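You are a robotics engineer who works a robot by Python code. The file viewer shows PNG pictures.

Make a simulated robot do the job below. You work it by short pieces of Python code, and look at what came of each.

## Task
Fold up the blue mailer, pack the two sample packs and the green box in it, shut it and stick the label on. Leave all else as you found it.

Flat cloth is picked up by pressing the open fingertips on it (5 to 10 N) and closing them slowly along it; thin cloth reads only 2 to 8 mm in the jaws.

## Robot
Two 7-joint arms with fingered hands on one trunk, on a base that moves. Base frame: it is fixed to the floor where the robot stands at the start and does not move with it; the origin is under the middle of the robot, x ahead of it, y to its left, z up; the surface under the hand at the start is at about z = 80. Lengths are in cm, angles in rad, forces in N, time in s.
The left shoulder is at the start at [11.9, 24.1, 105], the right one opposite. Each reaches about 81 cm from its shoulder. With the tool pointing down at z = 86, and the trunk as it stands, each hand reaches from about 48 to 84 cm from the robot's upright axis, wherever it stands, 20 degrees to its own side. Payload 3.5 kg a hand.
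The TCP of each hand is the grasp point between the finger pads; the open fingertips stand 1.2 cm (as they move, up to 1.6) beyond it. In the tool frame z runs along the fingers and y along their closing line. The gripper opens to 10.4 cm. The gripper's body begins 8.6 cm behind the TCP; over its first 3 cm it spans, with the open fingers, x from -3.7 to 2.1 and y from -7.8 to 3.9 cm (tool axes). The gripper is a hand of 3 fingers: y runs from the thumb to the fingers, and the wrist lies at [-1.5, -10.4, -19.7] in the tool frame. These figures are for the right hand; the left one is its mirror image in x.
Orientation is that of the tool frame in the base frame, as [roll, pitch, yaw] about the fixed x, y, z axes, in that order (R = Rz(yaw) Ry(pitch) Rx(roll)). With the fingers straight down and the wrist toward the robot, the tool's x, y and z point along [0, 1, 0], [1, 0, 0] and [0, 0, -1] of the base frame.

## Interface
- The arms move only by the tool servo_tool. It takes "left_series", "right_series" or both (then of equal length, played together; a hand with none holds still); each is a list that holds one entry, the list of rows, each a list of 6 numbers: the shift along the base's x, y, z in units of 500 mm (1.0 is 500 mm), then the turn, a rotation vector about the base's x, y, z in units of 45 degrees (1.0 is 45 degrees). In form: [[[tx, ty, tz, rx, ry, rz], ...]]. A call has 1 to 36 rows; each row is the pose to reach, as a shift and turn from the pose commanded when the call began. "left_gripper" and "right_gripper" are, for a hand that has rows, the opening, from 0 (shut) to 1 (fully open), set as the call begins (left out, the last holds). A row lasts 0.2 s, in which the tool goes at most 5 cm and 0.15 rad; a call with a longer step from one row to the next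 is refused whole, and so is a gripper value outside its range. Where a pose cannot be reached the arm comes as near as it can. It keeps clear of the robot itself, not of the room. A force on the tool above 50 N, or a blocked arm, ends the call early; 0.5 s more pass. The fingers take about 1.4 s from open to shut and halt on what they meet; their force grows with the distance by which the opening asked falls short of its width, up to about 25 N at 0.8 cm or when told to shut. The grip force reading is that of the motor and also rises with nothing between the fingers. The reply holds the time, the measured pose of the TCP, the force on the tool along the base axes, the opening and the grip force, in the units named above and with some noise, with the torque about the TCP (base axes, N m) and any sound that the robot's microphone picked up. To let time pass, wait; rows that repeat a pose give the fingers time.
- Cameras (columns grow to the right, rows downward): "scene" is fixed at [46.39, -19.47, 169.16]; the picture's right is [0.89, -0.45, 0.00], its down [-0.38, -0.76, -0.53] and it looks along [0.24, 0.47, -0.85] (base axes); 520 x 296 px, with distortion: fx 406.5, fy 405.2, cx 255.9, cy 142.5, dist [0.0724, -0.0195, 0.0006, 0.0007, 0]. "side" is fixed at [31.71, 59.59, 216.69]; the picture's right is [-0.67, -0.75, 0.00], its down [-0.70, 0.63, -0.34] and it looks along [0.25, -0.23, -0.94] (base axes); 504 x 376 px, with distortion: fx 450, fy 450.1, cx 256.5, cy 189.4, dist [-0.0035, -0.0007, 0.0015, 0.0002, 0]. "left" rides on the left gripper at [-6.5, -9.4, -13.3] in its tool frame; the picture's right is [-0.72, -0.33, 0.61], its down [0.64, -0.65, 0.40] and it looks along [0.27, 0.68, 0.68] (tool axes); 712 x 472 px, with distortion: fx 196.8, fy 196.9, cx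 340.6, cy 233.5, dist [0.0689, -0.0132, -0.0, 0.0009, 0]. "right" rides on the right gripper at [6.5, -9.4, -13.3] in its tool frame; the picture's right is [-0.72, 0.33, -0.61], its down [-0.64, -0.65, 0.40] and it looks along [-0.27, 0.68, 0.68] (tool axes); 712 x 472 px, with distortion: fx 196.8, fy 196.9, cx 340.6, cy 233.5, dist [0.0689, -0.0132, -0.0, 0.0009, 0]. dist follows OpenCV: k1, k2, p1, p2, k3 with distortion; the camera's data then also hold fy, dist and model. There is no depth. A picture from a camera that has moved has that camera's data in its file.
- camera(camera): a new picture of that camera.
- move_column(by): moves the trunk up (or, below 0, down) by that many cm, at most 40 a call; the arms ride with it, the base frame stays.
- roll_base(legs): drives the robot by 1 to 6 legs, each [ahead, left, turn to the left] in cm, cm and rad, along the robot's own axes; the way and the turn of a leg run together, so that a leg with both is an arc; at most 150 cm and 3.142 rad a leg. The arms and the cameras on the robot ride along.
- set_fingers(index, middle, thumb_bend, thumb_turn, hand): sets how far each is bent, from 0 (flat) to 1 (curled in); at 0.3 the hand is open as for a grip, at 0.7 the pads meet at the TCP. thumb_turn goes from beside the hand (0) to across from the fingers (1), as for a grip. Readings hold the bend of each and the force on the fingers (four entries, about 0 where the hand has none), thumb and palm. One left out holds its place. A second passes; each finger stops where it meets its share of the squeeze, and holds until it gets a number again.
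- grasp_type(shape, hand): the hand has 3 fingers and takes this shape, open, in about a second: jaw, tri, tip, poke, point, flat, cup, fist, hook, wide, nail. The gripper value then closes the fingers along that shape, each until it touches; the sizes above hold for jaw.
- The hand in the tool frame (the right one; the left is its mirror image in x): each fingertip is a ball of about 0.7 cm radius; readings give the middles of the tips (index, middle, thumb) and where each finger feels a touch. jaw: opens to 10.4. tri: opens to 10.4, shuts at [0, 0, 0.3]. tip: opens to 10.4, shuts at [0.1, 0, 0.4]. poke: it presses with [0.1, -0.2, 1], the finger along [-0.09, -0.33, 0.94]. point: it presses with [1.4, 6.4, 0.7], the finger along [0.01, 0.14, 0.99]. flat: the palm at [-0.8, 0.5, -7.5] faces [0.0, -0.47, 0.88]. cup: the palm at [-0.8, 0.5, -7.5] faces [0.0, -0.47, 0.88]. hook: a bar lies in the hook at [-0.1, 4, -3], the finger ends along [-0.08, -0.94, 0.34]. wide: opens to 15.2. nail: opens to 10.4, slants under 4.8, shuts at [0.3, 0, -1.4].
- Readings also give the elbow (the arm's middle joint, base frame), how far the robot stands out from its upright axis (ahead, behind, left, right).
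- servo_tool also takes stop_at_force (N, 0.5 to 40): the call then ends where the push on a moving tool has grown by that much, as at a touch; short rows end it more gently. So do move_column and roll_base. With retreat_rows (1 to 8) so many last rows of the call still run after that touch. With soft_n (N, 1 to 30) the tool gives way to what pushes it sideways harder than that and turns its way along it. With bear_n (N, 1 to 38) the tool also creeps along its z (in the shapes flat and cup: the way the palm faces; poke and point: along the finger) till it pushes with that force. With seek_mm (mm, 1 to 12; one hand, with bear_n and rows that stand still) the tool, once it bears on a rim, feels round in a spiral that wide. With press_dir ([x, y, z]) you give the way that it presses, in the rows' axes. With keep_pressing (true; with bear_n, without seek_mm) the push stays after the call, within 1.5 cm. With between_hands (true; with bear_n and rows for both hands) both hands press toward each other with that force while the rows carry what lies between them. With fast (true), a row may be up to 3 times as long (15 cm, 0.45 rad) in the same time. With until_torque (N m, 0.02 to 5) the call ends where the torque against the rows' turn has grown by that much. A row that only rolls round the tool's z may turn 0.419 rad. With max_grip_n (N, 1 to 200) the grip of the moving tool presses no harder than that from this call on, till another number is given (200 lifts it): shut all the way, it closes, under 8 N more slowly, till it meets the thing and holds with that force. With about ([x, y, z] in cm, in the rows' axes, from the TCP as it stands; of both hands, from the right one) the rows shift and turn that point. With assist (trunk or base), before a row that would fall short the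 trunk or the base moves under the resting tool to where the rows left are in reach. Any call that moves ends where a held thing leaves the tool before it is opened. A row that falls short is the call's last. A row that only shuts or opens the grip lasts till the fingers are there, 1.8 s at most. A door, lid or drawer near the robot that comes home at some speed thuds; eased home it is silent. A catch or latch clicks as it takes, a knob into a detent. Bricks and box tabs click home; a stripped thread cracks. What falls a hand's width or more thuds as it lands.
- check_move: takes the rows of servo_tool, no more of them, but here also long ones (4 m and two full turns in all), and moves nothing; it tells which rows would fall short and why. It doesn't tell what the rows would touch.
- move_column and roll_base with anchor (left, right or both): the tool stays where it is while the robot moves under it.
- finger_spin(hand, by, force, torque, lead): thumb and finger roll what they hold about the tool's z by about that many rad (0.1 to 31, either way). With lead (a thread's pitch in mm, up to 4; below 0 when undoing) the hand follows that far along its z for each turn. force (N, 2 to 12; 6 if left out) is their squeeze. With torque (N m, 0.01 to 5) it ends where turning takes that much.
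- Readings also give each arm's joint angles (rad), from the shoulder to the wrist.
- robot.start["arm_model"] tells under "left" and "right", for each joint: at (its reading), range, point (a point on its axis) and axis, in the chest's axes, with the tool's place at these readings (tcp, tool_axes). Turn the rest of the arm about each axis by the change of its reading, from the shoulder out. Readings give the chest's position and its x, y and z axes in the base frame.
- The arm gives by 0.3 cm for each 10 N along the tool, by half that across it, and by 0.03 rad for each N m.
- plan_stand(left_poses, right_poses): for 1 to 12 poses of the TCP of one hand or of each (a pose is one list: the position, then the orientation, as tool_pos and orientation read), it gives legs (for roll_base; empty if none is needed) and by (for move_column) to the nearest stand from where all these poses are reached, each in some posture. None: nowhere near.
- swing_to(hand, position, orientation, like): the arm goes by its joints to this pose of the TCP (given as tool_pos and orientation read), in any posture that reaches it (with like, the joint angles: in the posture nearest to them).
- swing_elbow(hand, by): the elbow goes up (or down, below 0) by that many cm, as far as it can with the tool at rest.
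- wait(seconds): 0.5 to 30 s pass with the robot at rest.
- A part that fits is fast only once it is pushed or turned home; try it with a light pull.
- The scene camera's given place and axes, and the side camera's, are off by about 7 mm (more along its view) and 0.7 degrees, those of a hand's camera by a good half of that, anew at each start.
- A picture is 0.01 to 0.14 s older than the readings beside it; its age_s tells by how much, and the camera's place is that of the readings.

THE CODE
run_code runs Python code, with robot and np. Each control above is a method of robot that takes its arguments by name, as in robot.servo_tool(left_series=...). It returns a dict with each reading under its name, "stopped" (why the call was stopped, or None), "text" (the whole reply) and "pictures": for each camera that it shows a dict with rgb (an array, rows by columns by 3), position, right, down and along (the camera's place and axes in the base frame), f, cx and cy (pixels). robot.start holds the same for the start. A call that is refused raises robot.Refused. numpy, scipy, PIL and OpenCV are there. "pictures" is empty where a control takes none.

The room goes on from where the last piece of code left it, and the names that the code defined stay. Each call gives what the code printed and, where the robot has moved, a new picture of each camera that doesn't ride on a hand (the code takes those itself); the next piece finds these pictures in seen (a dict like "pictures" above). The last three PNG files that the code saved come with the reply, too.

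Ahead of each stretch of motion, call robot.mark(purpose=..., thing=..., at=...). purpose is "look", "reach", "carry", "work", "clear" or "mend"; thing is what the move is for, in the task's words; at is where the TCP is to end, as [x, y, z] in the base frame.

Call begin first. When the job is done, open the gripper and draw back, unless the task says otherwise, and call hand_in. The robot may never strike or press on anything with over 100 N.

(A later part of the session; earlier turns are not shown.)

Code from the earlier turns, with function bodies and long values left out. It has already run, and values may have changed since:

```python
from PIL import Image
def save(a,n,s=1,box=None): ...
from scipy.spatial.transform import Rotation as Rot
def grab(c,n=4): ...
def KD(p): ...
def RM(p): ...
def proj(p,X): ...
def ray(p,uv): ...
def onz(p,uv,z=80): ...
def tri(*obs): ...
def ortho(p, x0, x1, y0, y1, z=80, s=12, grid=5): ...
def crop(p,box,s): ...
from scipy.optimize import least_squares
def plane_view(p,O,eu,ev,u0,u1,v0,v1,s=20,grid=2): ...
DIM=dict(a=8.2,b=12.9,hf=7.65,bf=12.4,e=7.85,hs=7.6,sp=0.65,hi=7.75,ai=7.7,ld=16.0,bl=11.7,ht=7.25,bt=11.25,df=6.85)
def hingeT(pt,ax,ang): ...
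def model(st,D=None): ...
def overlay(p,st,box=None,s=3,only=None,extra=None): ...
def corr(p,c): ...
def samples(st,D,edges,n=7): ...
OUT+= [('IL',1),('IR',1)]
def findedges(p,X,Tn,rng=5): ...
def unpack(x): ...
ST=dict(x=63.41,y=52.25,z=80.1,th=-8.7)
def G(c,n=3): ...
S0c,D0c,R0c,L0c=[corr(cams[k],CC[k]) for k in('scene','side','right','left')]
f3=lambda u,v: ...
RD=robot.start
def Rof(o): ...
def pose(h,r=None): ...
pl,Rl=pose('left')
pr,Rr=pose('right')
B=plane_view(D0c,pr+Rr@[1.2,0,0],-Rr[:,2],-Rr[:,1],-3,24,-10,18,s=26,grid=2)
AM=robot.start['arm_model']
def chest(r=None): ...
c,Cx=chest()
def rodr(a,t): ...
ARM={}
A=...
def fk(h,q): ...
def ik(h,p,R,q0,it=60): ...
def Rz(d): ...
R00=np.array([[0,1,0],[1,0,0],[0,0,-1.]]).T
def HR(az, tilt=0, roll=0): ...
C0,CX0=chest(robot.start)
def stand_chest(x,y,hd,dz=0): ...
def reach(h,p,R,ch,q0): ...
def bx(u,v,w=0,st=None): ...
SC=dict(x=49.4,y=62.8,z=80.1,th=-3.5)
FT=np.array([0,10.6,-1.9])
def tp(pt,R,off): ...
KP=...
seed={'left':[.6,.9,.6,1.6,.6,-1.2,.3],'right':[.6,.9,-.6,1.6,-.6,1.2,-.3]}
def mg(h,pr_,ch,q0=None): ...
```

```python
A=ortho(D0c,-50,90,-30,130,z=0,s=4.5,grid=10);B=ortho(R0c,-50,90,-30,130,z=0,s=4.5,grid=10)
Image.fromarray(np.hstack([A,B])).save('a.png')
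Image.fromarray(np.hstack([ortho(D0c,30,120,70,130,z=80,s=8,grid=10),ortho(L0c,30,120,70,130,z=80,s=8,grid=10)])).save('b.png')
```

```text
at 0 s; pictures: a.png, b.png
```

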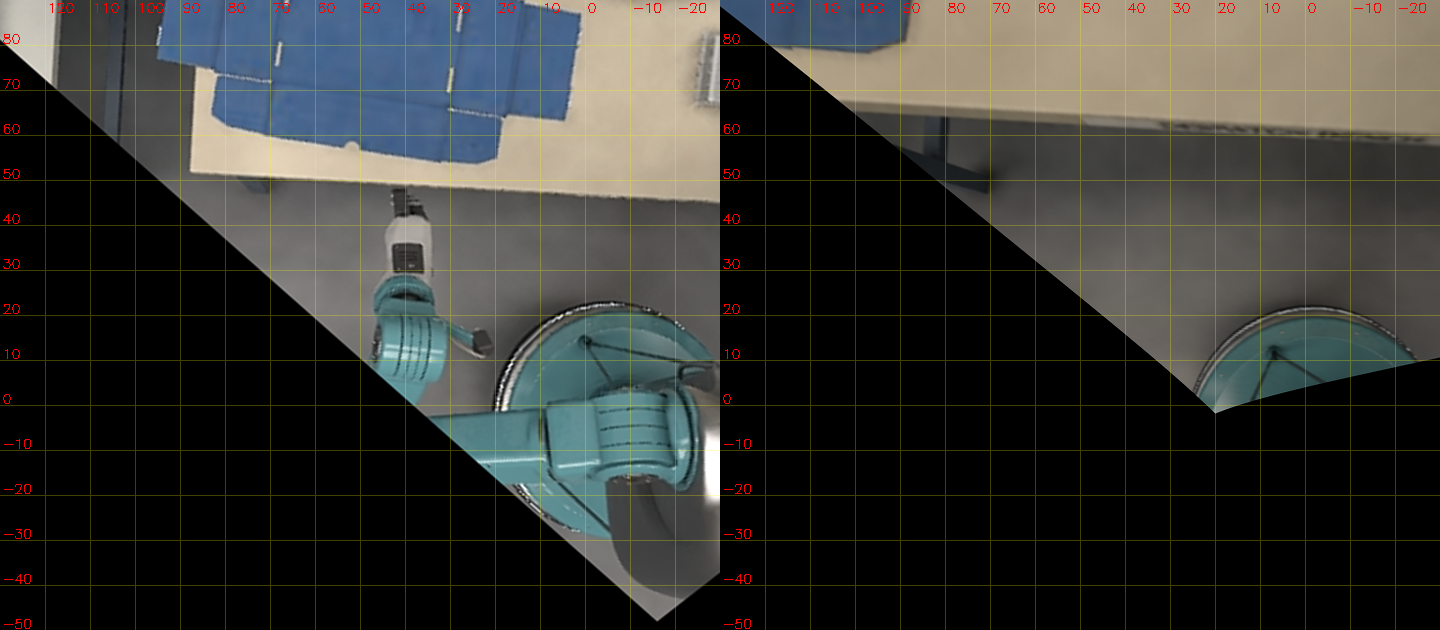

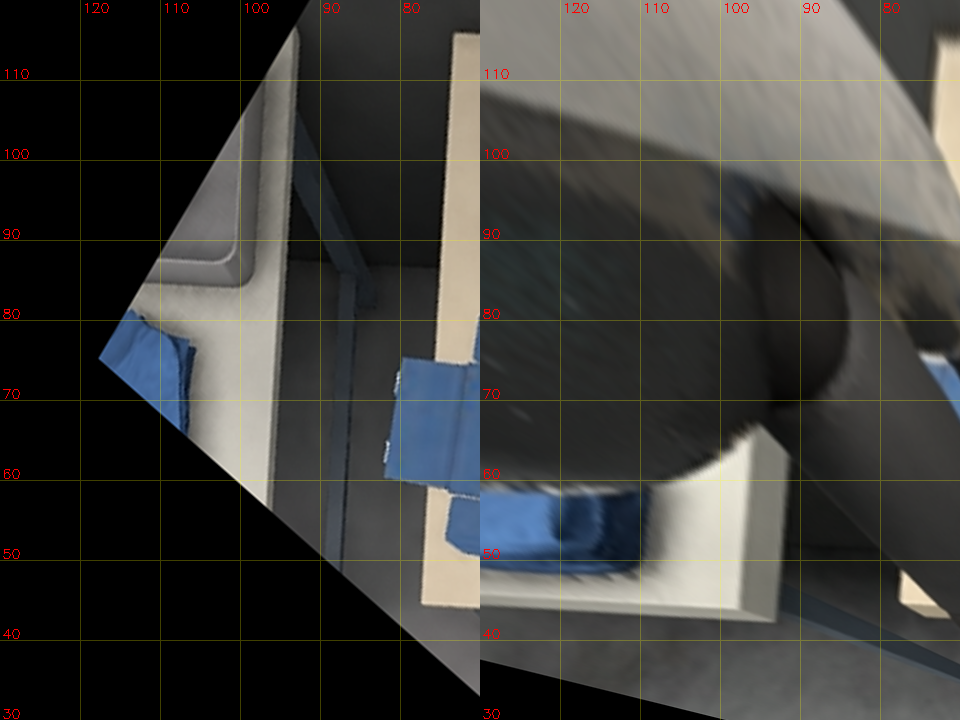

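```python
def show(r,hands=('left','right'),extra=()):
    global RD; RD=r
    s='t=%.1f stopped=%s'%(r.get('clock',-1),r['stopped'])
    for h in hands:
        s+='\n %s p=%s F=%s T=%s open=%.2f ff=%s q=%s'%(h,r[h+'_tool_pos'],r[h+'_contact_force'],r[h+'_wrist_torque'],r[h+'_opening'],r[h+'_finger forces'],np.round(r[h+'_joint angles'],2))
    known=set(robot.start)|{'text'}
    for k in r:
        if k not in known or k in extra: s+='\n  %s: %s'%(k,r[k])
    print(s); return r
def leg_to(x,y,hd):
    x0,y0,h0=RD['robot x, y, heading']; t=np.radians(hd)-h0; d=Rz(-np.degrees(h0))[:2,:2]@np.array([x-x0,y-y0])
    V=np.eye(2) if abs(t)<1e-3 else np.array([[np.sin(t),-(1-np.cos(t))],[1-np.cos(t),np.sin(t)]])/t
    a=np.linalg.solve(V,d); return [float(a[0]),float(a[1]),float(t)]
robot.mark(purpose='reach',thing='blue mailer',at=[34,61,102])
r=show(robot.roll_base(legs=[leg_to(-6.5,65,-10)]),extra=('robot x, y, heading','chest position'))
r=robot.grasp_type(shape='flat',hand='right'); r=show(robot.grasp_type(shape='flat',hand='left'),extra=('left_fingertips','right_fingertips','left_bend','right_bend'))
Rp=G('right');Lp=G('left')
Image.fromarray(np.hstack([overlay(Rp,ST,s=1.2),overlay(Lp,ST,s=1.2)])).save('a.png')
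```

```text
t=3.9 stopped=None
 left p=[34.52, 107.91, 96.57] F=[-0.1, 0.3, -0.6] T=[-0.02, -0.01, 0.0] open=10.37 ff=[0.0, 0.0, 0.0, 0.0, 0.0, 0.0] q=[-0.13  1.04  1.35  2.24  1.51 -1.91  0.16]
 right p=[34.31, 62.29, 102.33] F=[-1.0, 0.8, -0.2] T=[0.0, 0.01, 0.02] open=10.35 ff=[0.0, 0.1, 0.1, 0.0, 0.1, 0.0] q=[ 2.17  0.07 -1.21  2.   -1.75  2.   -1.3 ]
  robot x, y, heading: [-6.98, 65.76, -0.166]
  chest position: [3.34, 63.86, 105.55]
t=5.7 stopped=None
 left p=[34.52, 107.91, 96.58] F=[-0.3, -0.5, 0.7] T=[0.01, -0.04, 0.0] open=0.01 ff=[0.1, 0.0, 0.0, 0.1, 0.0, 0.0] q=[-0.13  1.04  1.35  2.24  1.51 -1.91  0.16]
 right p=[34.31, 62.3, 102.33] F=[-0.5, 0.8, 1.0] T=[-0.04, -0.02, 0.03] open=9.61 ff=[0.1, 0.0, 0.1, 0.0, 0.1, 0.1] q=[ 2.17  0.07 -1.21  2.   -1.75  2.   -1.3 ]
  left_bend: [0.03, 0.04, 0.32, 0.11]
  left_fingertips: [[-1.09, 9.17, -1.98], [1.13, 10.06, -1.48], [-4.84, 5.19, -4.57]]
  right_bend: [0.0, 0.0, 0.32, 0.0]
  right_fingertips: [[1.26, 9.61, -2.48], [-1.05, 10.61, -1.82], [4.24, 5.66, -4.73]]
at 6 s; pictures: scene, side, a.png
```

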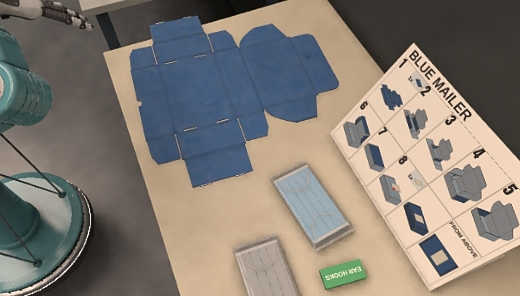

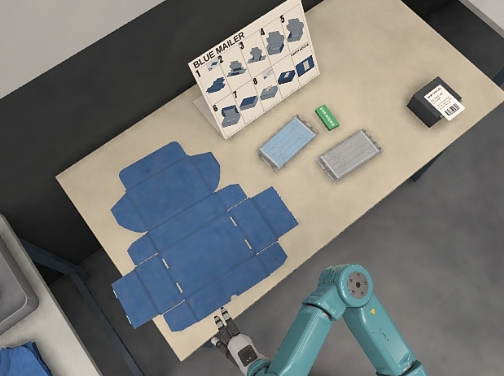

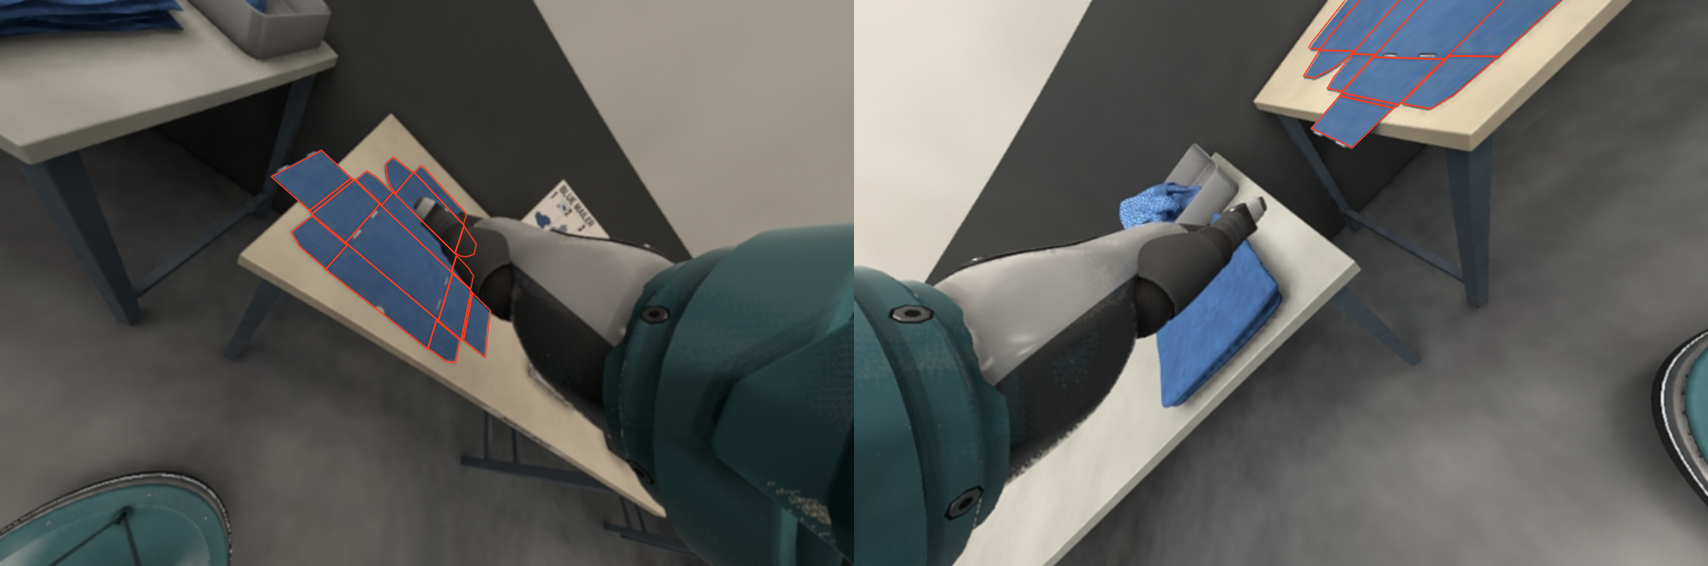

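```python
from scipy.interpolate import CubicSpline, PchipInterpolator
TIPF={'right':np.array([[1.26,9.61,-2.48],[-1.05,10.61,-1.82],[4.24,5.66,-4.73]])}; TIPF['left']=TIPF['right']*[-1,1,1]
def dense(h,wps,start=None,lin=False):
    p0,R0_=start or pose(h); P=[p0]+[np.array(w[0],float) for w in wps]; Rs=[R0_]+[w[1] for w in wps]
    rv=[np.zeros(3)]
    for R in Rs[1:]:
        v=Rot.from_matrix(R@R0_.T).as_rotvec(); n=np.linalg.norm(v)
        if n>1e-6:
            alt=v*(1-2*np.pi/n)
            if np.linalg.norm(alt-rv[-1])<np.linalg.norm(v-rv[-1]): v=alt
        rv.append(v)
    Y=np.c_[np.array(P)-p0,np.array(rv)]
    d=np.maximum(np.linalg.norm(np.diff(Y[:,:3],axis=0),axis=1),30*np.linalg.norm(np.diff(Y[:,3:],axis=0),axis=1))+1e-3
    s=np.r_[0,np.cumsum(d)]; t=np.linspace(0,s[-1],600)
    return np.array([np.interp(t,s,Y[:,i]) for i in range(6)]).T if lin or len(s)==2 else PchipInterpolator(s,Y)(t)
def need(Y,v,w):
    c=np.maximum(np.linalg.norm(np.diff(Y[:,:3],axis=0),axis=1)/v,np.linalg.norm(np.diff(Y[:,3:],axis=0),axis=1)/w); return np.r_[0,np.cumsum(c+1e-9)]
def sample(Y,v,w,n=None):
    c=need(Y,v,w); n=n or int(np.ceil(c[-1]))+ (2 if c[-1]>2 else 0); n=max(n,1)
    wt=np.ones(n)
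    if n>=c[-1]+1 and n>3: wt[0]=wt[-1]=.5
    t=np.cumsum(wt)/wt.sum()*c[-1]; Z=np.array([np.interp(t,c,Y[:,i]) for i in range(6)]).T
    return np.c_[Z[:,:3]/50,Z[:,3:]/(np.pi/4)]
def mkrows(L=None,R=None,v=4.,w=.135,hold=0,lin=False):
    Ys={h:dense(h,x,lin=lin) for h,x in(('left',L),('right',R)) if x}
    n=max(len(sample(Y,v,w)) for Y in Ys.values()); o={}
    for h,Y in Ys.items():
        Z=sample(Y,v,w,n); Z=np.vstack([Z]+[Z[-1:]]*hold); o[h+'_series']=[Z.tolist()]
    return o
def chk(L=None,R=None,**k):
    a=mkrows(L,R,**k); n=len(list(a.values())[0][0])
    if n>36: a={h:[np.array(x[0])[np.linspace(0,n-1,36).round().astype(int)].tolist()] for h,x in a.items()}
    t=robot.check_move(**a)['text']; print(n,'rows:',t); return 'short' not in t
def go(L=None,R=None,v=4.,w=.135,hold=0,lin=False,mark=None,force=False,**kw):
    a=mkrows(L,R,v,w,hold,lin); n=len(list(a.values())[0][0]); assert n<=36,n
    t=robot.check_move(**a)['text']
    if 'fall short' in t and not force: raise RuntimeError(t)
    if mark: robot.mark(purpose=mark[0],thing=mark[1],at=[round(float(x),1) for x in (mark[2] if len(mark)>2 else (L or R)[-1][0])])
    return show(robot.servo_tool(**a,**kw),hands=[h for h,x in(('left',L),('right',R)) if x])
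def tips(h,r=None):
    r=r or RD; p,R=pose(h,r); return p+np.array(r[h+'_fingertips'])@R.T
def inbox(X,st=None):
    st=st or ST; return (np.array(X)-[st['x'],st['y'],st['z']])@Rz(st['th'])
def simik(h,wps,n=14):
    Y=dense(h,wps); p0,R0_=pose(h); ch=chest(); q=RD[h+'_joint angles']
    for i in np.linspace(0,599,n).astype(int)[1:]:
        q,e,m_,pts=reach(h,p0+Y[i,:3],Rot.from_rotvec(Y[i,3:]).as_matrix()@R0_,ch,q)
    print(h,'end q',q,'err %.1f'%e,'elbow',ch[0]+ch[1]@pts[3],'wrist',ch[0]+ch[1]@pts[5]); return q
RH=HR(73,8,12.6); print((TIPF['right']@RH.T))
RH=HR(73,8,-12.6); print((TIPF['right']@RH.T))
MID=TIPF['right'][:2].mean(0)
pR=tp(bx(2.5,-2,2.3),RH,MID)
RL=HR(-62,35); pL=tp(bx(-19,10,-3,SC),RL,TIPF['left'][1])
WR=[(pR[0]+[-6,3,7],HR(60,5,-8)),pR]; WL=[(pL[0]+[-2,6,8],HR(-45,22)),pL]
print(pR[0],pL[0]); chk(WL,WR); simik('left',WL); simik('right',WR)
```

```text
[[ 2.3   8.89  3.98]
 [ 4.66  9.3   2.97]
 [-1.37  5.59  6.26]]
[[ 0.71  9.37  3.43]
 [ 3.29  9.71  3.43]
 [-3.65  6.29  4.41]]
[63.57 40.35 78.97] [26.53 80.2  69.52]
14 rows: left hand would fall short: row 4, 5, 6, 7, 8, 9, 10, 11, 12, 13, 14 (row 4: joint 4 at its end (1 is at the shoulder); short by 3.6 cm and 0.07 rad; another posture of the arm reaches the last pose; with assist the robot looks for a place from which the rows are in reach)
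right hand would fall short: row 9, 10, 11, 12, 13, 14 (row 9: joint 7 at its end (1 is at the shoulder); short by 2.4 cm and 0.087 rad; another posture of the arm reaches the last pose; with assist the robot looks for a place from which the rows are in reach)
left fingertips at the last pose, as now bent (base frame): [[28.5, 74.0, 76.3], [31.0, 74.2, 76.5], [23.1, 76.4, 76.1]]
right fingertips at the last pose, as now bent (base frame): [[64.3, 49.6, 82.4], [66.8, 49.9, 82.4], [59.9, 46.4, 83.3]]
left end q [-0.57  0.25  0.38  2.29  1.68 -1.03 -1.45] err 0.0 elbow [-9.14 98.87 83.86] wrist [18.53 98.45 79.7 ]
right end q [ 1.65  0.12 -0.86  0.24 -1.5   1.22 -3.  ] err 41.3 elbow [ 30.56  33.52 100.74] wrist [57.89 28.46 97.48]
at 6 s; pictures: scene, side
```

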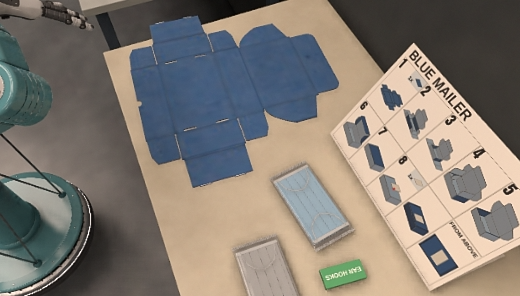

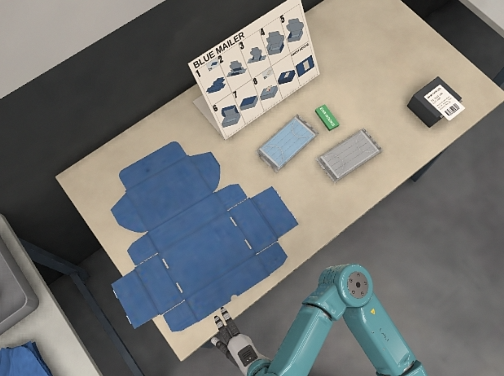

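```python
rng_=np.random.default_rng(0)
def sols(h,pr_,n=14,ch=None):
    ch=ch or chest(); out=[]
    for i in range(n):
        m=ARM[h]; q0=m['lo']+(m['hi']-m['lo'])*(.15+.7*rng_.random(7))
        q,e,m_,pts=reach(h,*pr_,ch,q0)
        if e<.5 and not any(abs(q-o[0]).max()<.5 for o in out): out.append((q,m_,ch[0]+ch[1]@pts[3]))
    for q,m_,el in out: print('   ',q,'%.2f'%m_,'elbow',el)
    return out
def swivel(h,pr_,q0,ch=None):
    ch=ch or chest(); p=ch[1].T@(pr_[0]-ch[0]);R=ch[1].T@pr_[1]; m=ARM[h]
    q00,e,_,_=ik(h,p,R,q0); L=[]
    for sg in(-1,1):
        q=q00.copy(); prev=None
        for k in range(40):
            pp,RR,pts,axs=fk(h,q); J=np.vstack([np.cross(axs,pp-pts).T/20,axs.T]); n=np.linalg.svd(J)[2][-1]
            n=n*sg*np.sign(n[2]+1e-9) if prev is None else n*np.sign(n@prev); prev=n
            q=q+.1*n+np.linalg.pinv(J)@np.r_[(p-pp)/20,Rot.from_matrix(R@RR.T).as_rotvec()]
            if np.minimum(q-m['lo'],m['hi']-q).min()<0: break
            if k%5==2: L.append((sg*k,q.copy(),ch[0]+ch[1]@pts[3]))
    for k,q,el in sorted(L,key=lambda t:t[0]): print('   ',q,'elbow',el)
print('R0');sols('right',pR); swivel('right',pR,seed['right'])
pR1=tp(bx(2.5,-2,.8,SC),HR(78,8,-12.6),MID); print('R1');sols('right',pR1);swivel('right',pR1,seed['right'])
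print('Rs1');sols('right',(bx(0,-12.5,3,SC),HR(86.5)))
print('L');sols('left',pL)
```

```text
R0
    [ 1.7   0.25 -1.5   0.45 -0.9   1.1   1.57] 0.41 elbow [ 29.69  30.43 100.57]
    [ 1.52 -0.06  0.41  0.45  0.38 -1.46 -1.67] 0.35 elbow [30.27 35.48 97.51]
    [ 1.58  0.2  -0.89  0.45 -1.5   1.22  1.63] 0.41 elbow [29.57 31.22 98.61]
    [ 1.52  0.13 -0.45  0.45  1.22 -1.32 -1.53] 0.41 elbow [29.67 32.44 97.6 ]
    [ 1.85  0.2  -2.24  0.45 -0.11  1.02  1.41] elbow [ 30.12  30.96 102.83]
    [ 1.78  0.23 -1.91  0.45 -0.47  1.04  1.49] elbow [ 29.88  30.5  101.77]
    [ 1.71  0.25 -1.57  0.45 -0.82  1.08  1.56] elbow [ 29.69  30.41 100.6 ]
    [ 1.63  0.23 -1.16  0.45 -1.24  1.16  1.61] elbow [29.6  30.62 99.65]
    [ 1.56  0.19 -0.81  0.45 -1.58  1.24  1.63] elbow [29.57 31.23 98.57]
    [ 1.52  0.13 -0.46  0.45 -1.91  1.32  1.61] elbow [29.64 32.19 97.74]
    [ 1.5   0.06 -0.11  0.45 -2.25  1.39  1.57] elbow [29.81 33.38 97.27]
    [ 1.5  -0.02  0.24  0.45 -2.59  1.45  1.51] elbow [30.06 34.65 97.25]
R1
    [ 1.21  0.48 -0.92  1.56  1.39 -1.12 -0.85] 0.89 elbow [22.23 24.13 89.81]
    [ 1.85  0.58 -1.88  1.56 -1.09  0.53  2.18] 0.69 elbow [ 25.22  21.35 103.98]
    [ 1.42  0.58 -1.24  1.56 -1.57  0.91  2.32] 0.68 elbow [23.18 21.77 94.51]
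    [ 2.2   0.37 -2.46  1.56  0.13  0.32  1.28] elbow [ 27.14  25.93 112.33]
    [ 2.13  0.43 -2.34  1.56 -0.24  0.33  1.58] elbow [ 26.71  24.4  110.54]
    [ 2.05  0.49 -2.19  1.56 -0.61  0.37  1.86] elbow [ 26.17  22.93 108.24]
    [ 1.92  0.56 -1.99  1.56 -0.95  0.47  2.1 ] elbow [ 25.42  21.58 104.96]
    [ 1.74  0.6  -1.71  1.56 -1.25  0.62  2.25] elbow [ 24.45  20.87 100.59]
    [ 1.47  0.59 -1.32  1.56 -1.52  0.86  2.32] elbow [23.62 21.18 96.7 ]
    [ 1.25  0.51 -0.99  1.56 -1.72  1.07  2.31] elbow [22.59 22.91 91.75]
    [ 1.07  0.36 -0.68  1.56 -1.92  1.3   2.24] elbow [21.69 26.38 87.15]
    [ 0.95  0.16 -0.39  1.56 -2.14  1.53  2.13] elbow [21.07 31.52 83.65]
    [ 0.89 -0.07 -0.13  1.56 -2.38  1.72  1.97] elbow [20.88 37.69 82.03]
    [ 0.89 -0.29  0.12  1.56 -2.66  1.87  1.77] elbow [21.15 43.85 82.52]
Rs1
    [ 1.7   0.49 -1.39  1.39 -1.25  1.2   2.27] 0.73 elbow [ 26.63  23.76 101.16]
    [ 1.64  0.48 -1.3   1.39  1.82 -1.26 -0.85] 0.75 elbow [26.57 24.06 99.78]
L
    [ 0.23  1.52 -1.23  2.29  1.11  0.53 -0.53] 0.22 elbow [ 14.91 116.7  100.6 ]
    [-0.77  0.98  0.07  2.29 -0.6   0.31  1.04] 0.22 elbow [  0.5  114.2   94.19]
    [-0.59  0.31  0.35  2.29 -1.43  0.97  1.69] 0.22 elbow [ -8.93 100.5   84.66]
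    [ 0.21  1.52 -1.21  2.29 -2.03 -0.53  2.62] 0.22 elbow [ 14.87 116.7  100.59]
    [-0.57  0.25  0.38  2.29  1.68 -1.03 -1.45] 0.22 elbow [-9.14 98.86 83.86]
at 6 s; pictures: none, as the robot has not moved
```

```python
WRI={'left':np.array([1.5,-10.4,-19.7]),'right':np.array([-1.5,-10.4,-19.7])}
def eul(R): return Rot.from_matrix(R).as_euler('xyz').tolist()
pre=(pR[0]+[-3,2,9],RH)
q,e,m_,pts=reach('right',*pre,chest(),[1.4,.3,-.7,1.0,1.3,-1.2,-1.2]); print(q,e)
robot.mark(purpose='reach',thing='blue mailer',at=pR[0].round(1).tolist())
r=show(robot.swing_to(hand='right',position=pre[0].tolist(),orientation=eul(pre[1]),like=q.tolist()),hands=['right'])
WL=[tp(np.array([30,104,99]),HR(-42,15),WRI['left']),pL]
print(WL[0][0]); chk(WL,[pR]); simik('left',WL)
Image.fromarray(overlay(G('right'),ST,s=1.5)).save('a.png')
```

```text
[ 1.6   0.39 -0.93  0.97  1.63 -1.28 -1.1 ] 8.39848485837385e-05
t=10.9 stopped=None
 right p=[60.63, 42.51, 88.06] F=[0.3, 0.4, 0.0] T=[0.01, -0.03, 0.02] open=9.61 ff=[0.1, 0.0, 0.0, 0.0, 0.0, 0.1] q=[ 1.59  0.38 -0.91  0.97  1.6  -1.29 -1.1 ]
[40.25 92.75 82.66]
14 rows: every row is in reach
left fingertips at the last pose, as now bent (base frame): [[28.5, 73.9, 76.9], [31.1, 74.0, 77.1], [23.9, 76.6, 76.5]]
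right fingertips at the last pose, as now bent (base frame): [[64.2, 49.5, 82.3], [66.7, 49.9, 82.5], [60.0, 46.3, 83.3]]
left end q [-0.58  0.27  0.36  2.29  1.69 -1.   -1.45] err 0.0 elbow [-9.06 99.6  84.23] wrist [18.53 98.45 79.7 ]
at 11 s; pictures: scene, side, a.png
```

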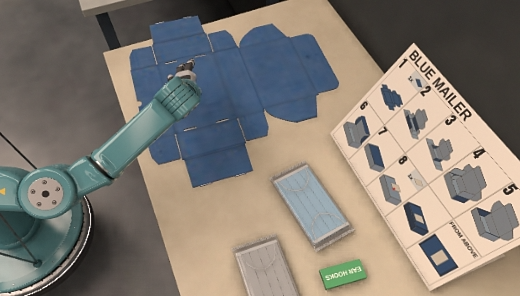

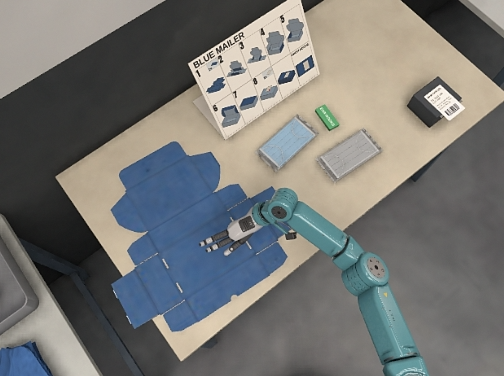

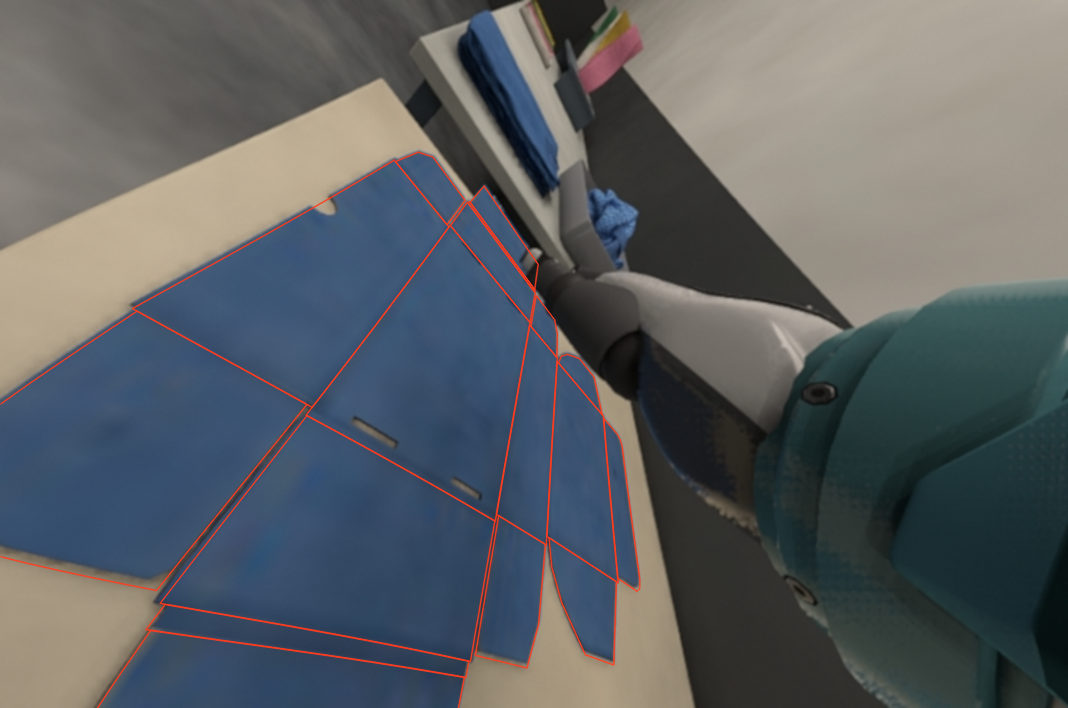

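```python
Rp=G('right',4); save(Rp['rgb'],'a.png',4,(0,120,360,472))
go(WL,[(pR[0]-[0,0,.7],pR[1])],mark=('reach','blue mailer',pR[0]))
print(tips('left'),tips('right'),RD['left_fingertips'])
robot.mark(purpose='work',thing='blue mailer',at=(pR[0]-[0,0,1.5]).round(1).tolist())
r=show(robot.servo_tool(right_series=[[[0]*6]*4],bear_n=6,press_dir=[0,0,-1],keep_pressing=True),hands=['right'])
print(tips('right'))
```

```text
t=14.2 stopped=None
 left p=[26.51, 79.97, 69.56] F=[-0.1, -1.1, 1.2] T=[-0.02, 0.01, 0.0] open=9.61 ff=[0.0, 0.1, 0.0, 0.1, 0.0, 0.1] q=[-0.58  0.28  0.35  2.3   1.69 -0.98 -1.45]
 right p=[63.47, 40.09, 78.04] F=[-0.7, -0.6, 0.5] T=[-0.04, -0.01, 0.01] open=9.61 ff=[0.0, 0.0, 0.0, 0.0, 0.1, 0.0] q=[ 1.57  0.19 -0.89  0.42  1.65 -1.21 -1.55]
  left joints allow a turn about the tool's z of: [2.618, -0.873]
  right joints allow a turn about the tool's z of: [2.967, 0.0]
[[28.5  73.67 77.03]
 [31.05 73.82 77.23]
 [23.94 76.44 76.6 ]] [[64.12 49.47 81.46]
 [66.63 49.83 81.69]
 [59.91 46.28 82.44]] [[-1.18, 9.6, -2.41], [1.14, 10.59, -1.95], [-3.9, 5.6, -4.7]]
t=15.5 stopped=None
 right p=[63.4, 40.15, 77.26] F=[-0.1, -0.9, 2.4] T=[0.25, -0.04, -0.01] open=9.61 ff=[1.7, 0.5, 0.0, 0.0, 0.1, 0.0] q=[ 1.57  0.18 -0.88  0.37  1.66 -1.21 -1.6 ]
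  left_mean force: [0.03, -0.12, 0.06]
  right_mean force: [0.04, -0.12, 0.78]
  right_still pressing with: 6
  right_touch: [[1.17, 9.65, -1.97], [-0.97, 10.61, -1.42], None]
  right joints allow a turn about the tool's z of: [2.967, 0.0]
[[64.22 49.58 80.87]
 [66.61 49.85 80.92]
 [59.84 46.32 81.7 ]]
at 15 s; pictures: scene, side, a.png
```

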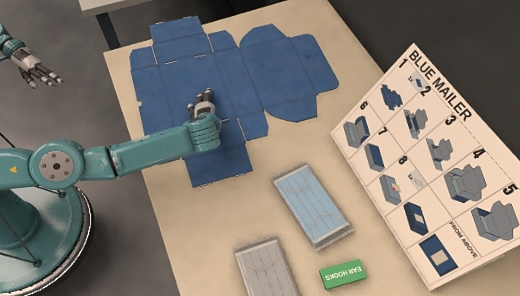

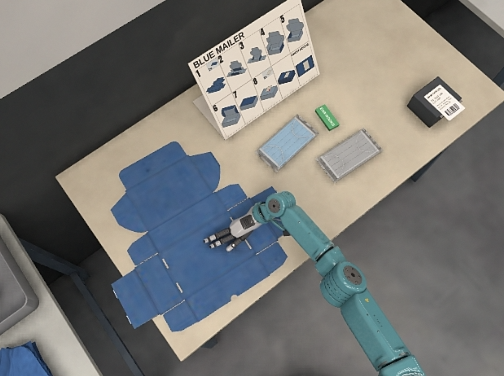

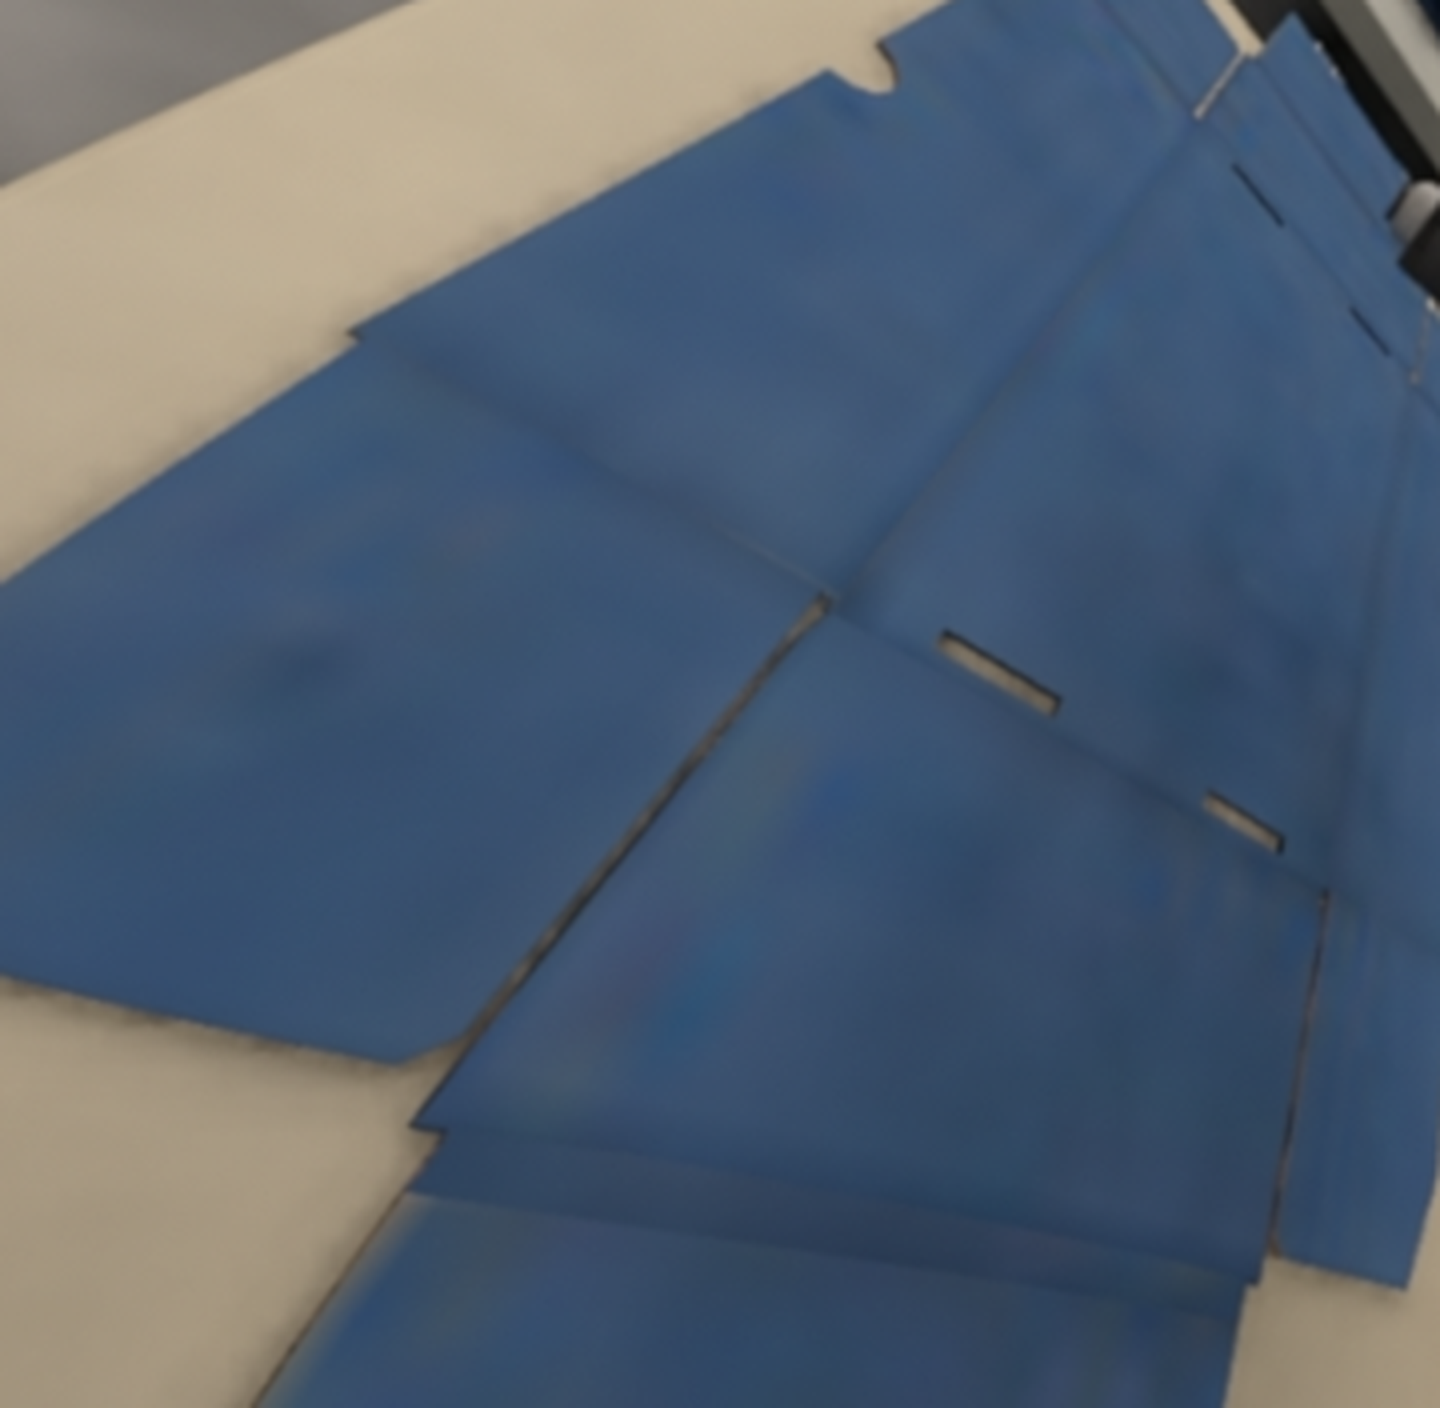

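```python
def carried(h,s0,s1):
    p,R=pose(h); dR=Rz(s1['th']-s0['th']); o0=np.array([s0['x'],s0['y'],0]);o1=np.array([s1['x'],s1['y'],0]); return o1+dR@(p-o0),dR@R
SC=dict(x=49.6,y=63.0,z=80.1,th=-3.5)
go(None,[carried('right',ST,SC)],v=1.6,hold=1,mark=('carry','blue mailer'),bear_n=6,press_dir=[0,0,-1],keep_pressing=True)
def fitpose(st,ps,edges,keys=('x','y','th'),rngs=(10,6,4)):
    st=dict(st)
    for rng in rngs:
        X,Tn=samples(st,DIM,edges); E=[findedges(p,X,Tn,rng) for p in ps]
        x0=np.array([st.get(k,0) for k in keys])
        def res(x):
            s=dict(st,**dict(zip(keys,x))); X,_=samples(s,DIM,edges); r=list((x-x0)*.02)
            for p,e in zip(ps,E):
                uv=proj(p,X); r+=[(uv[i]-q)@n for i,q,n in e]
            return np.array(r)
        o=least_squares(res,x0,loss='cauchy',f_scale=.7); st.update({k:round(float(v),2) for k,v in zip(keys,o.x)})
    print('n',[len(e) for e in E],'med',np.median(abs(o.fun)).round(2),st); return st
Sp,Dp=G('scene'),G('side'); ST=fitpose(SC,[Sp,Dp],OUT)
Image.fromarray(np.hstack([overlay(Sp,ST,(40,0,320,200),3),overlay(Dp,ST,(90,176,350,376),3)])).save('a.png')
Image.fromarray(overlay(G('left'),ST,s=1.5)).save('b.png')
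```

```text
t=18.6 stopped=None
 right p=[50.84, 50.89, 77.13] F=[1.8, -2.2, 7.4] T=[0.7, 0.07, -0.24] open=9.61 ff=[5.2, 1.9, 0.0, 0.0, 0.0, 0.0] q=[ 1.23  0.5  -0.96  1.54  1.43 -1.06 -0.87]
  right_still pressing with: 6
  right_touch: [[1.23, 9.54, -1.98], [-0.94, 10.47, -1.28], None]
  right joints allow a turn about the tool's z of: [2.793, -2.443]
n [11, 3] med 0.11 {'x': 49.99, 'y': 67.91, 'z': 80.1, 'th': -12.45}
at 19 s; pictures: scene, side, a.png, b.png
```

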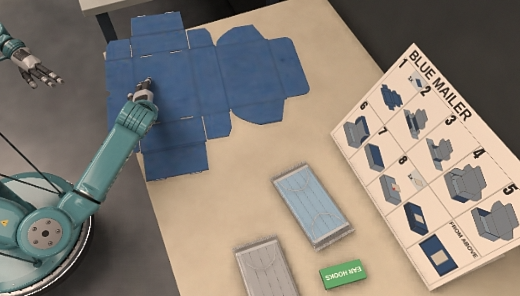

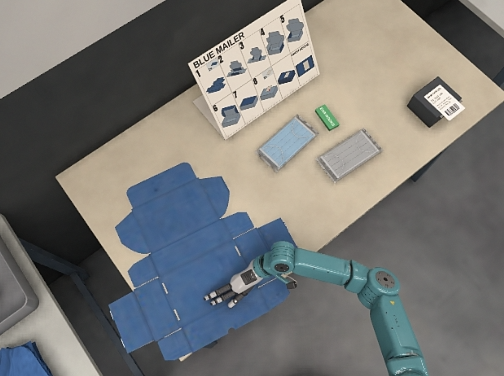

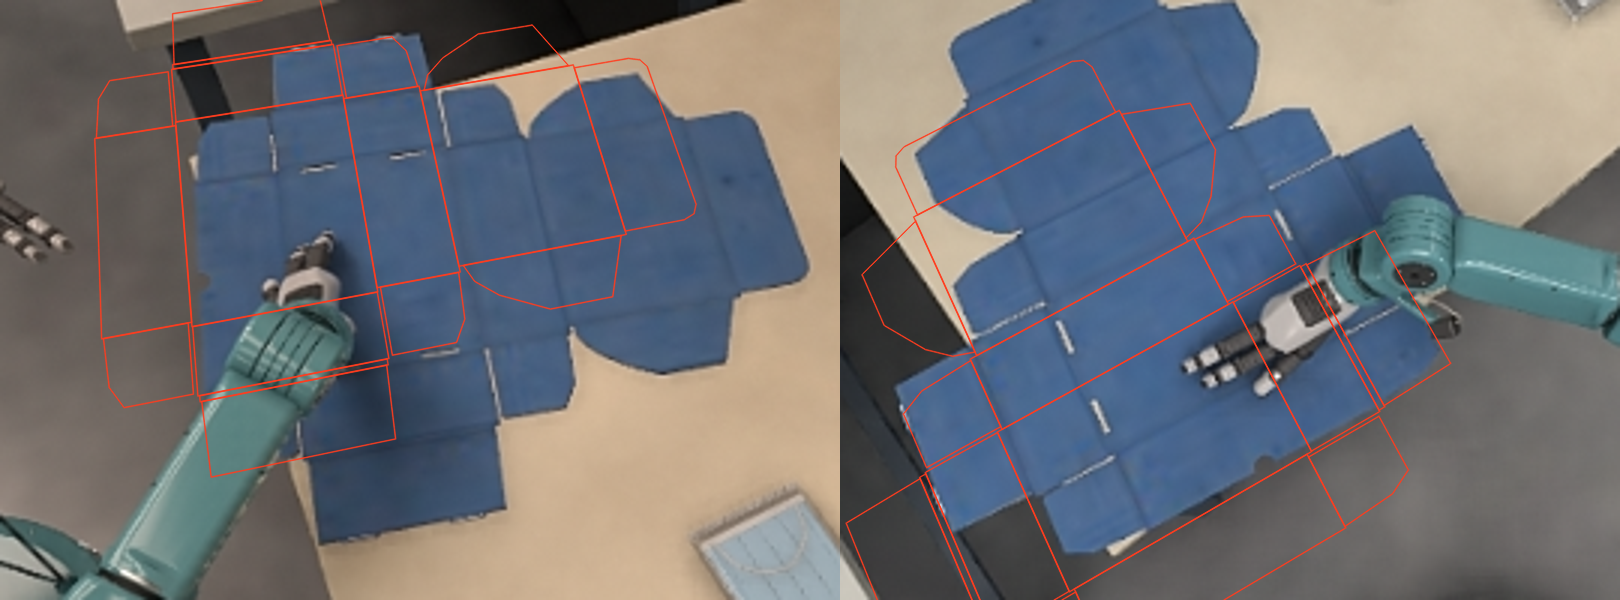

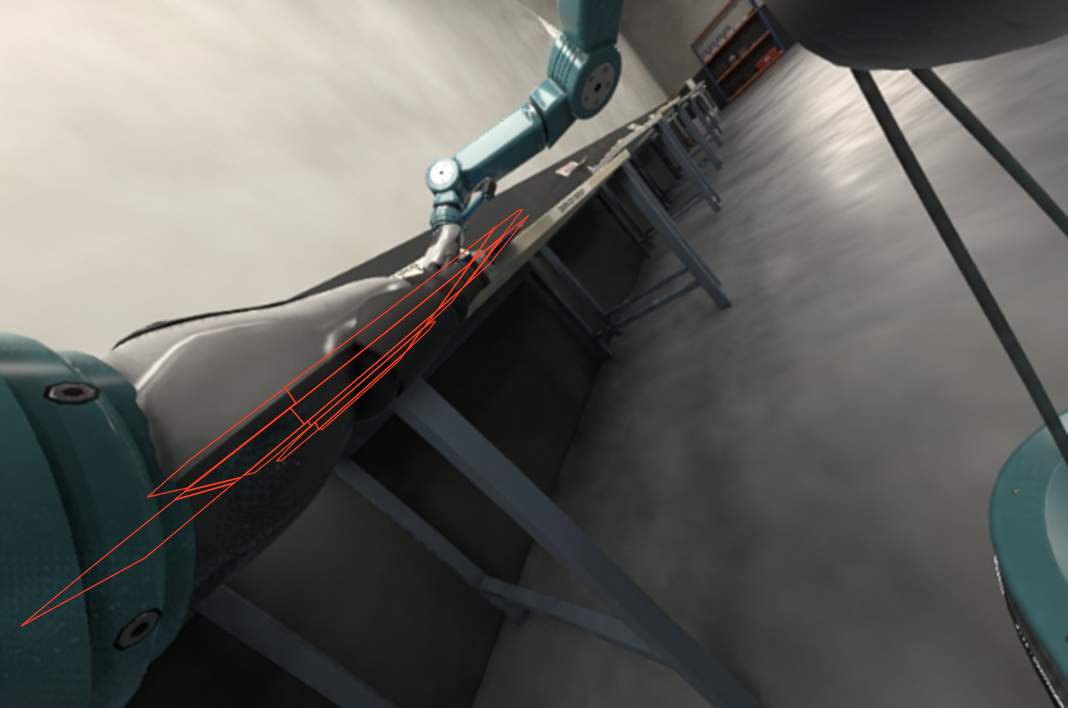

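```python
f=lambda u,v:((u-840+.5)/3-.5+90,(v+.5)/3-.5+176)
a=onz(Dp,[f(1064,337),f(1101,416),f(1283,225)],80.1); print(a)
th0=np.degrees(np.arctan2(*(a[0]-a[1])[[1,0]])); c0=(a[0]+a[2])/2-Rz(th0)@[4.35,0,0]
ST=fitpose(dict(x=c0[0],y=c0[1],z=80.1,th=th0),[Sp,Dp],OUT); print(inbox(tips('right')))
Rp=G('right')
Image.fromarray(np.hstack([overlay(Sp,ST,(70,0,330,200),3),overlay(Dp,ST,(90,156,330,376),600/220)])).save('a.png')
Image.fromarray(crop(Rp,(0,0,712,472),1.6)).save('b.png')
```

```text
[[63.65 68.33 80.1 ]
 [55.23 70.26 80.1 ]
 [57.75 44.7  80.1 ]]
n [139, 104] med 0.16 {'x': 56.52, 'y': 57.48, 'z': 80.1, 'th': -14.0}
[[-6.09  1.31  0.62]
 [-3.87  2.43  0.76]
 [-9.24 -3.12  1.55]]
at 19 s; pictures: a.png, b.png
```

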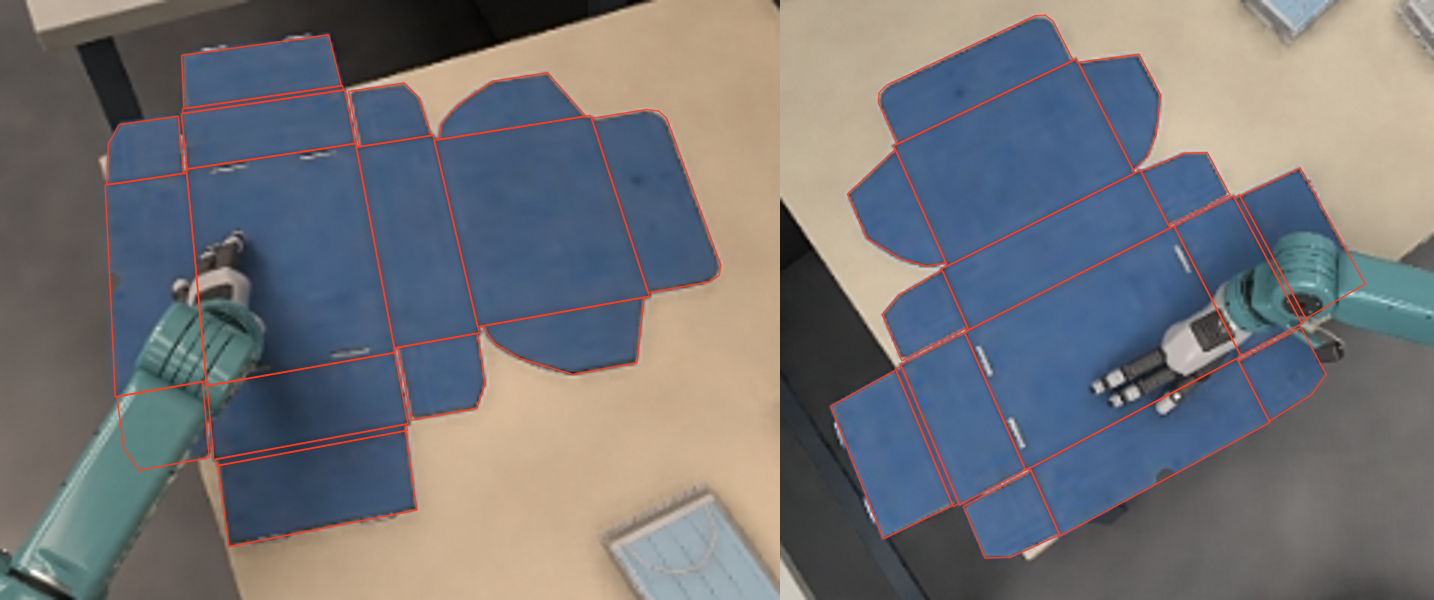

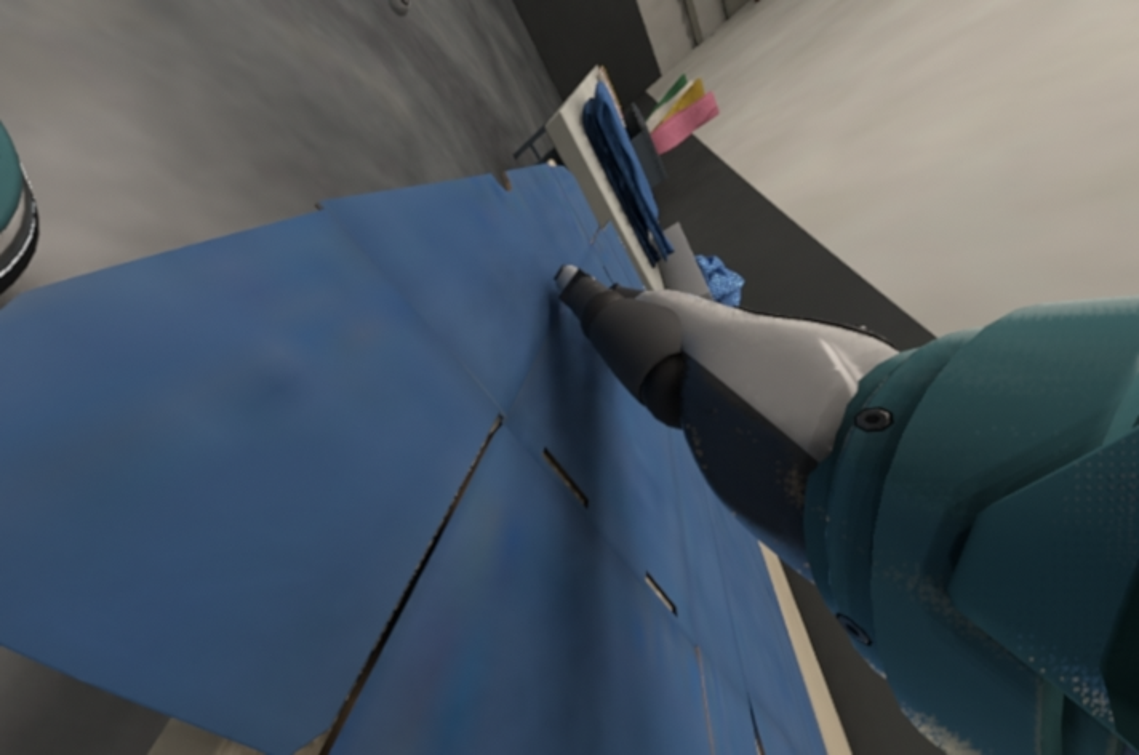

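```python
RH=HR(70,10,-18.5); print((TIPF['right']@RH.T)[:,2])
p0,R0_=pose('right'); p1=tp(bx(5.2,-1,1.15),RH,TIPF['right'][0])
W_=[(p0+[1,-.3,.9],R0_),(p1[0]+[-1,.3,.5],RH),p1]
go(None,W_,v=3,mark=('mend','blue mailer'))
r=show(robot.servo_tool(right_series=[[[0]*6]*7],bear_n=13,press_dir=[0,0,-1],keep_pressing=True),hands=['right'])
print(inbox(tips('right')))
```

```text
[3.5  3.78 4.  ]
t=20.1 stopped=None
 right p=[60.53, 46.12, 77.42] F=[-1.0, 0.0, 2.3] T=[0.19, -0.04, 0.08] open=0.00 ff=[1.9, 0.0, 0.1, 0.0, 0.0, 0.1] q=[ 1.34  0.36 -0.91  1.1   1.44 -1.02 -1.12]
  right_touch: [[1.33, 9.64, -1.94], None, None]
  right joints allow a turn about the tool's z of: [3.316, -0.524]
t=22.0 stopped=None
 right p=[60.71, 46.28, 76.94] F=[-0.3, -0.7, 11.4] T=[1.03, 0.15, 0.03] open=9.60 ff=[6.8, 0.0, 0.1, 0.0, 5.0, 0.1] q=[ 1.32  0.36 -0.89  1.09  1.46 -1.01 -1.15]
  left_mean force: [-0.06, 0.04, 0.01]
  right_mean force: [-0.66, -1.78, 8.63]
  right_still pressing with: 13
  right_touch: [[1.33, 9.59, -2.2], None, [4.78, 5.87, -4.01]]
  right joints allow a turn about the tool's z of: [3.142, -0.524]
[[ 5.22 -0.56  0.64]
 [ 7.56  0.09  0.93]
 [ 1.74 -4.64  1.07]]
at 22 s; pictures: scene, side
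```

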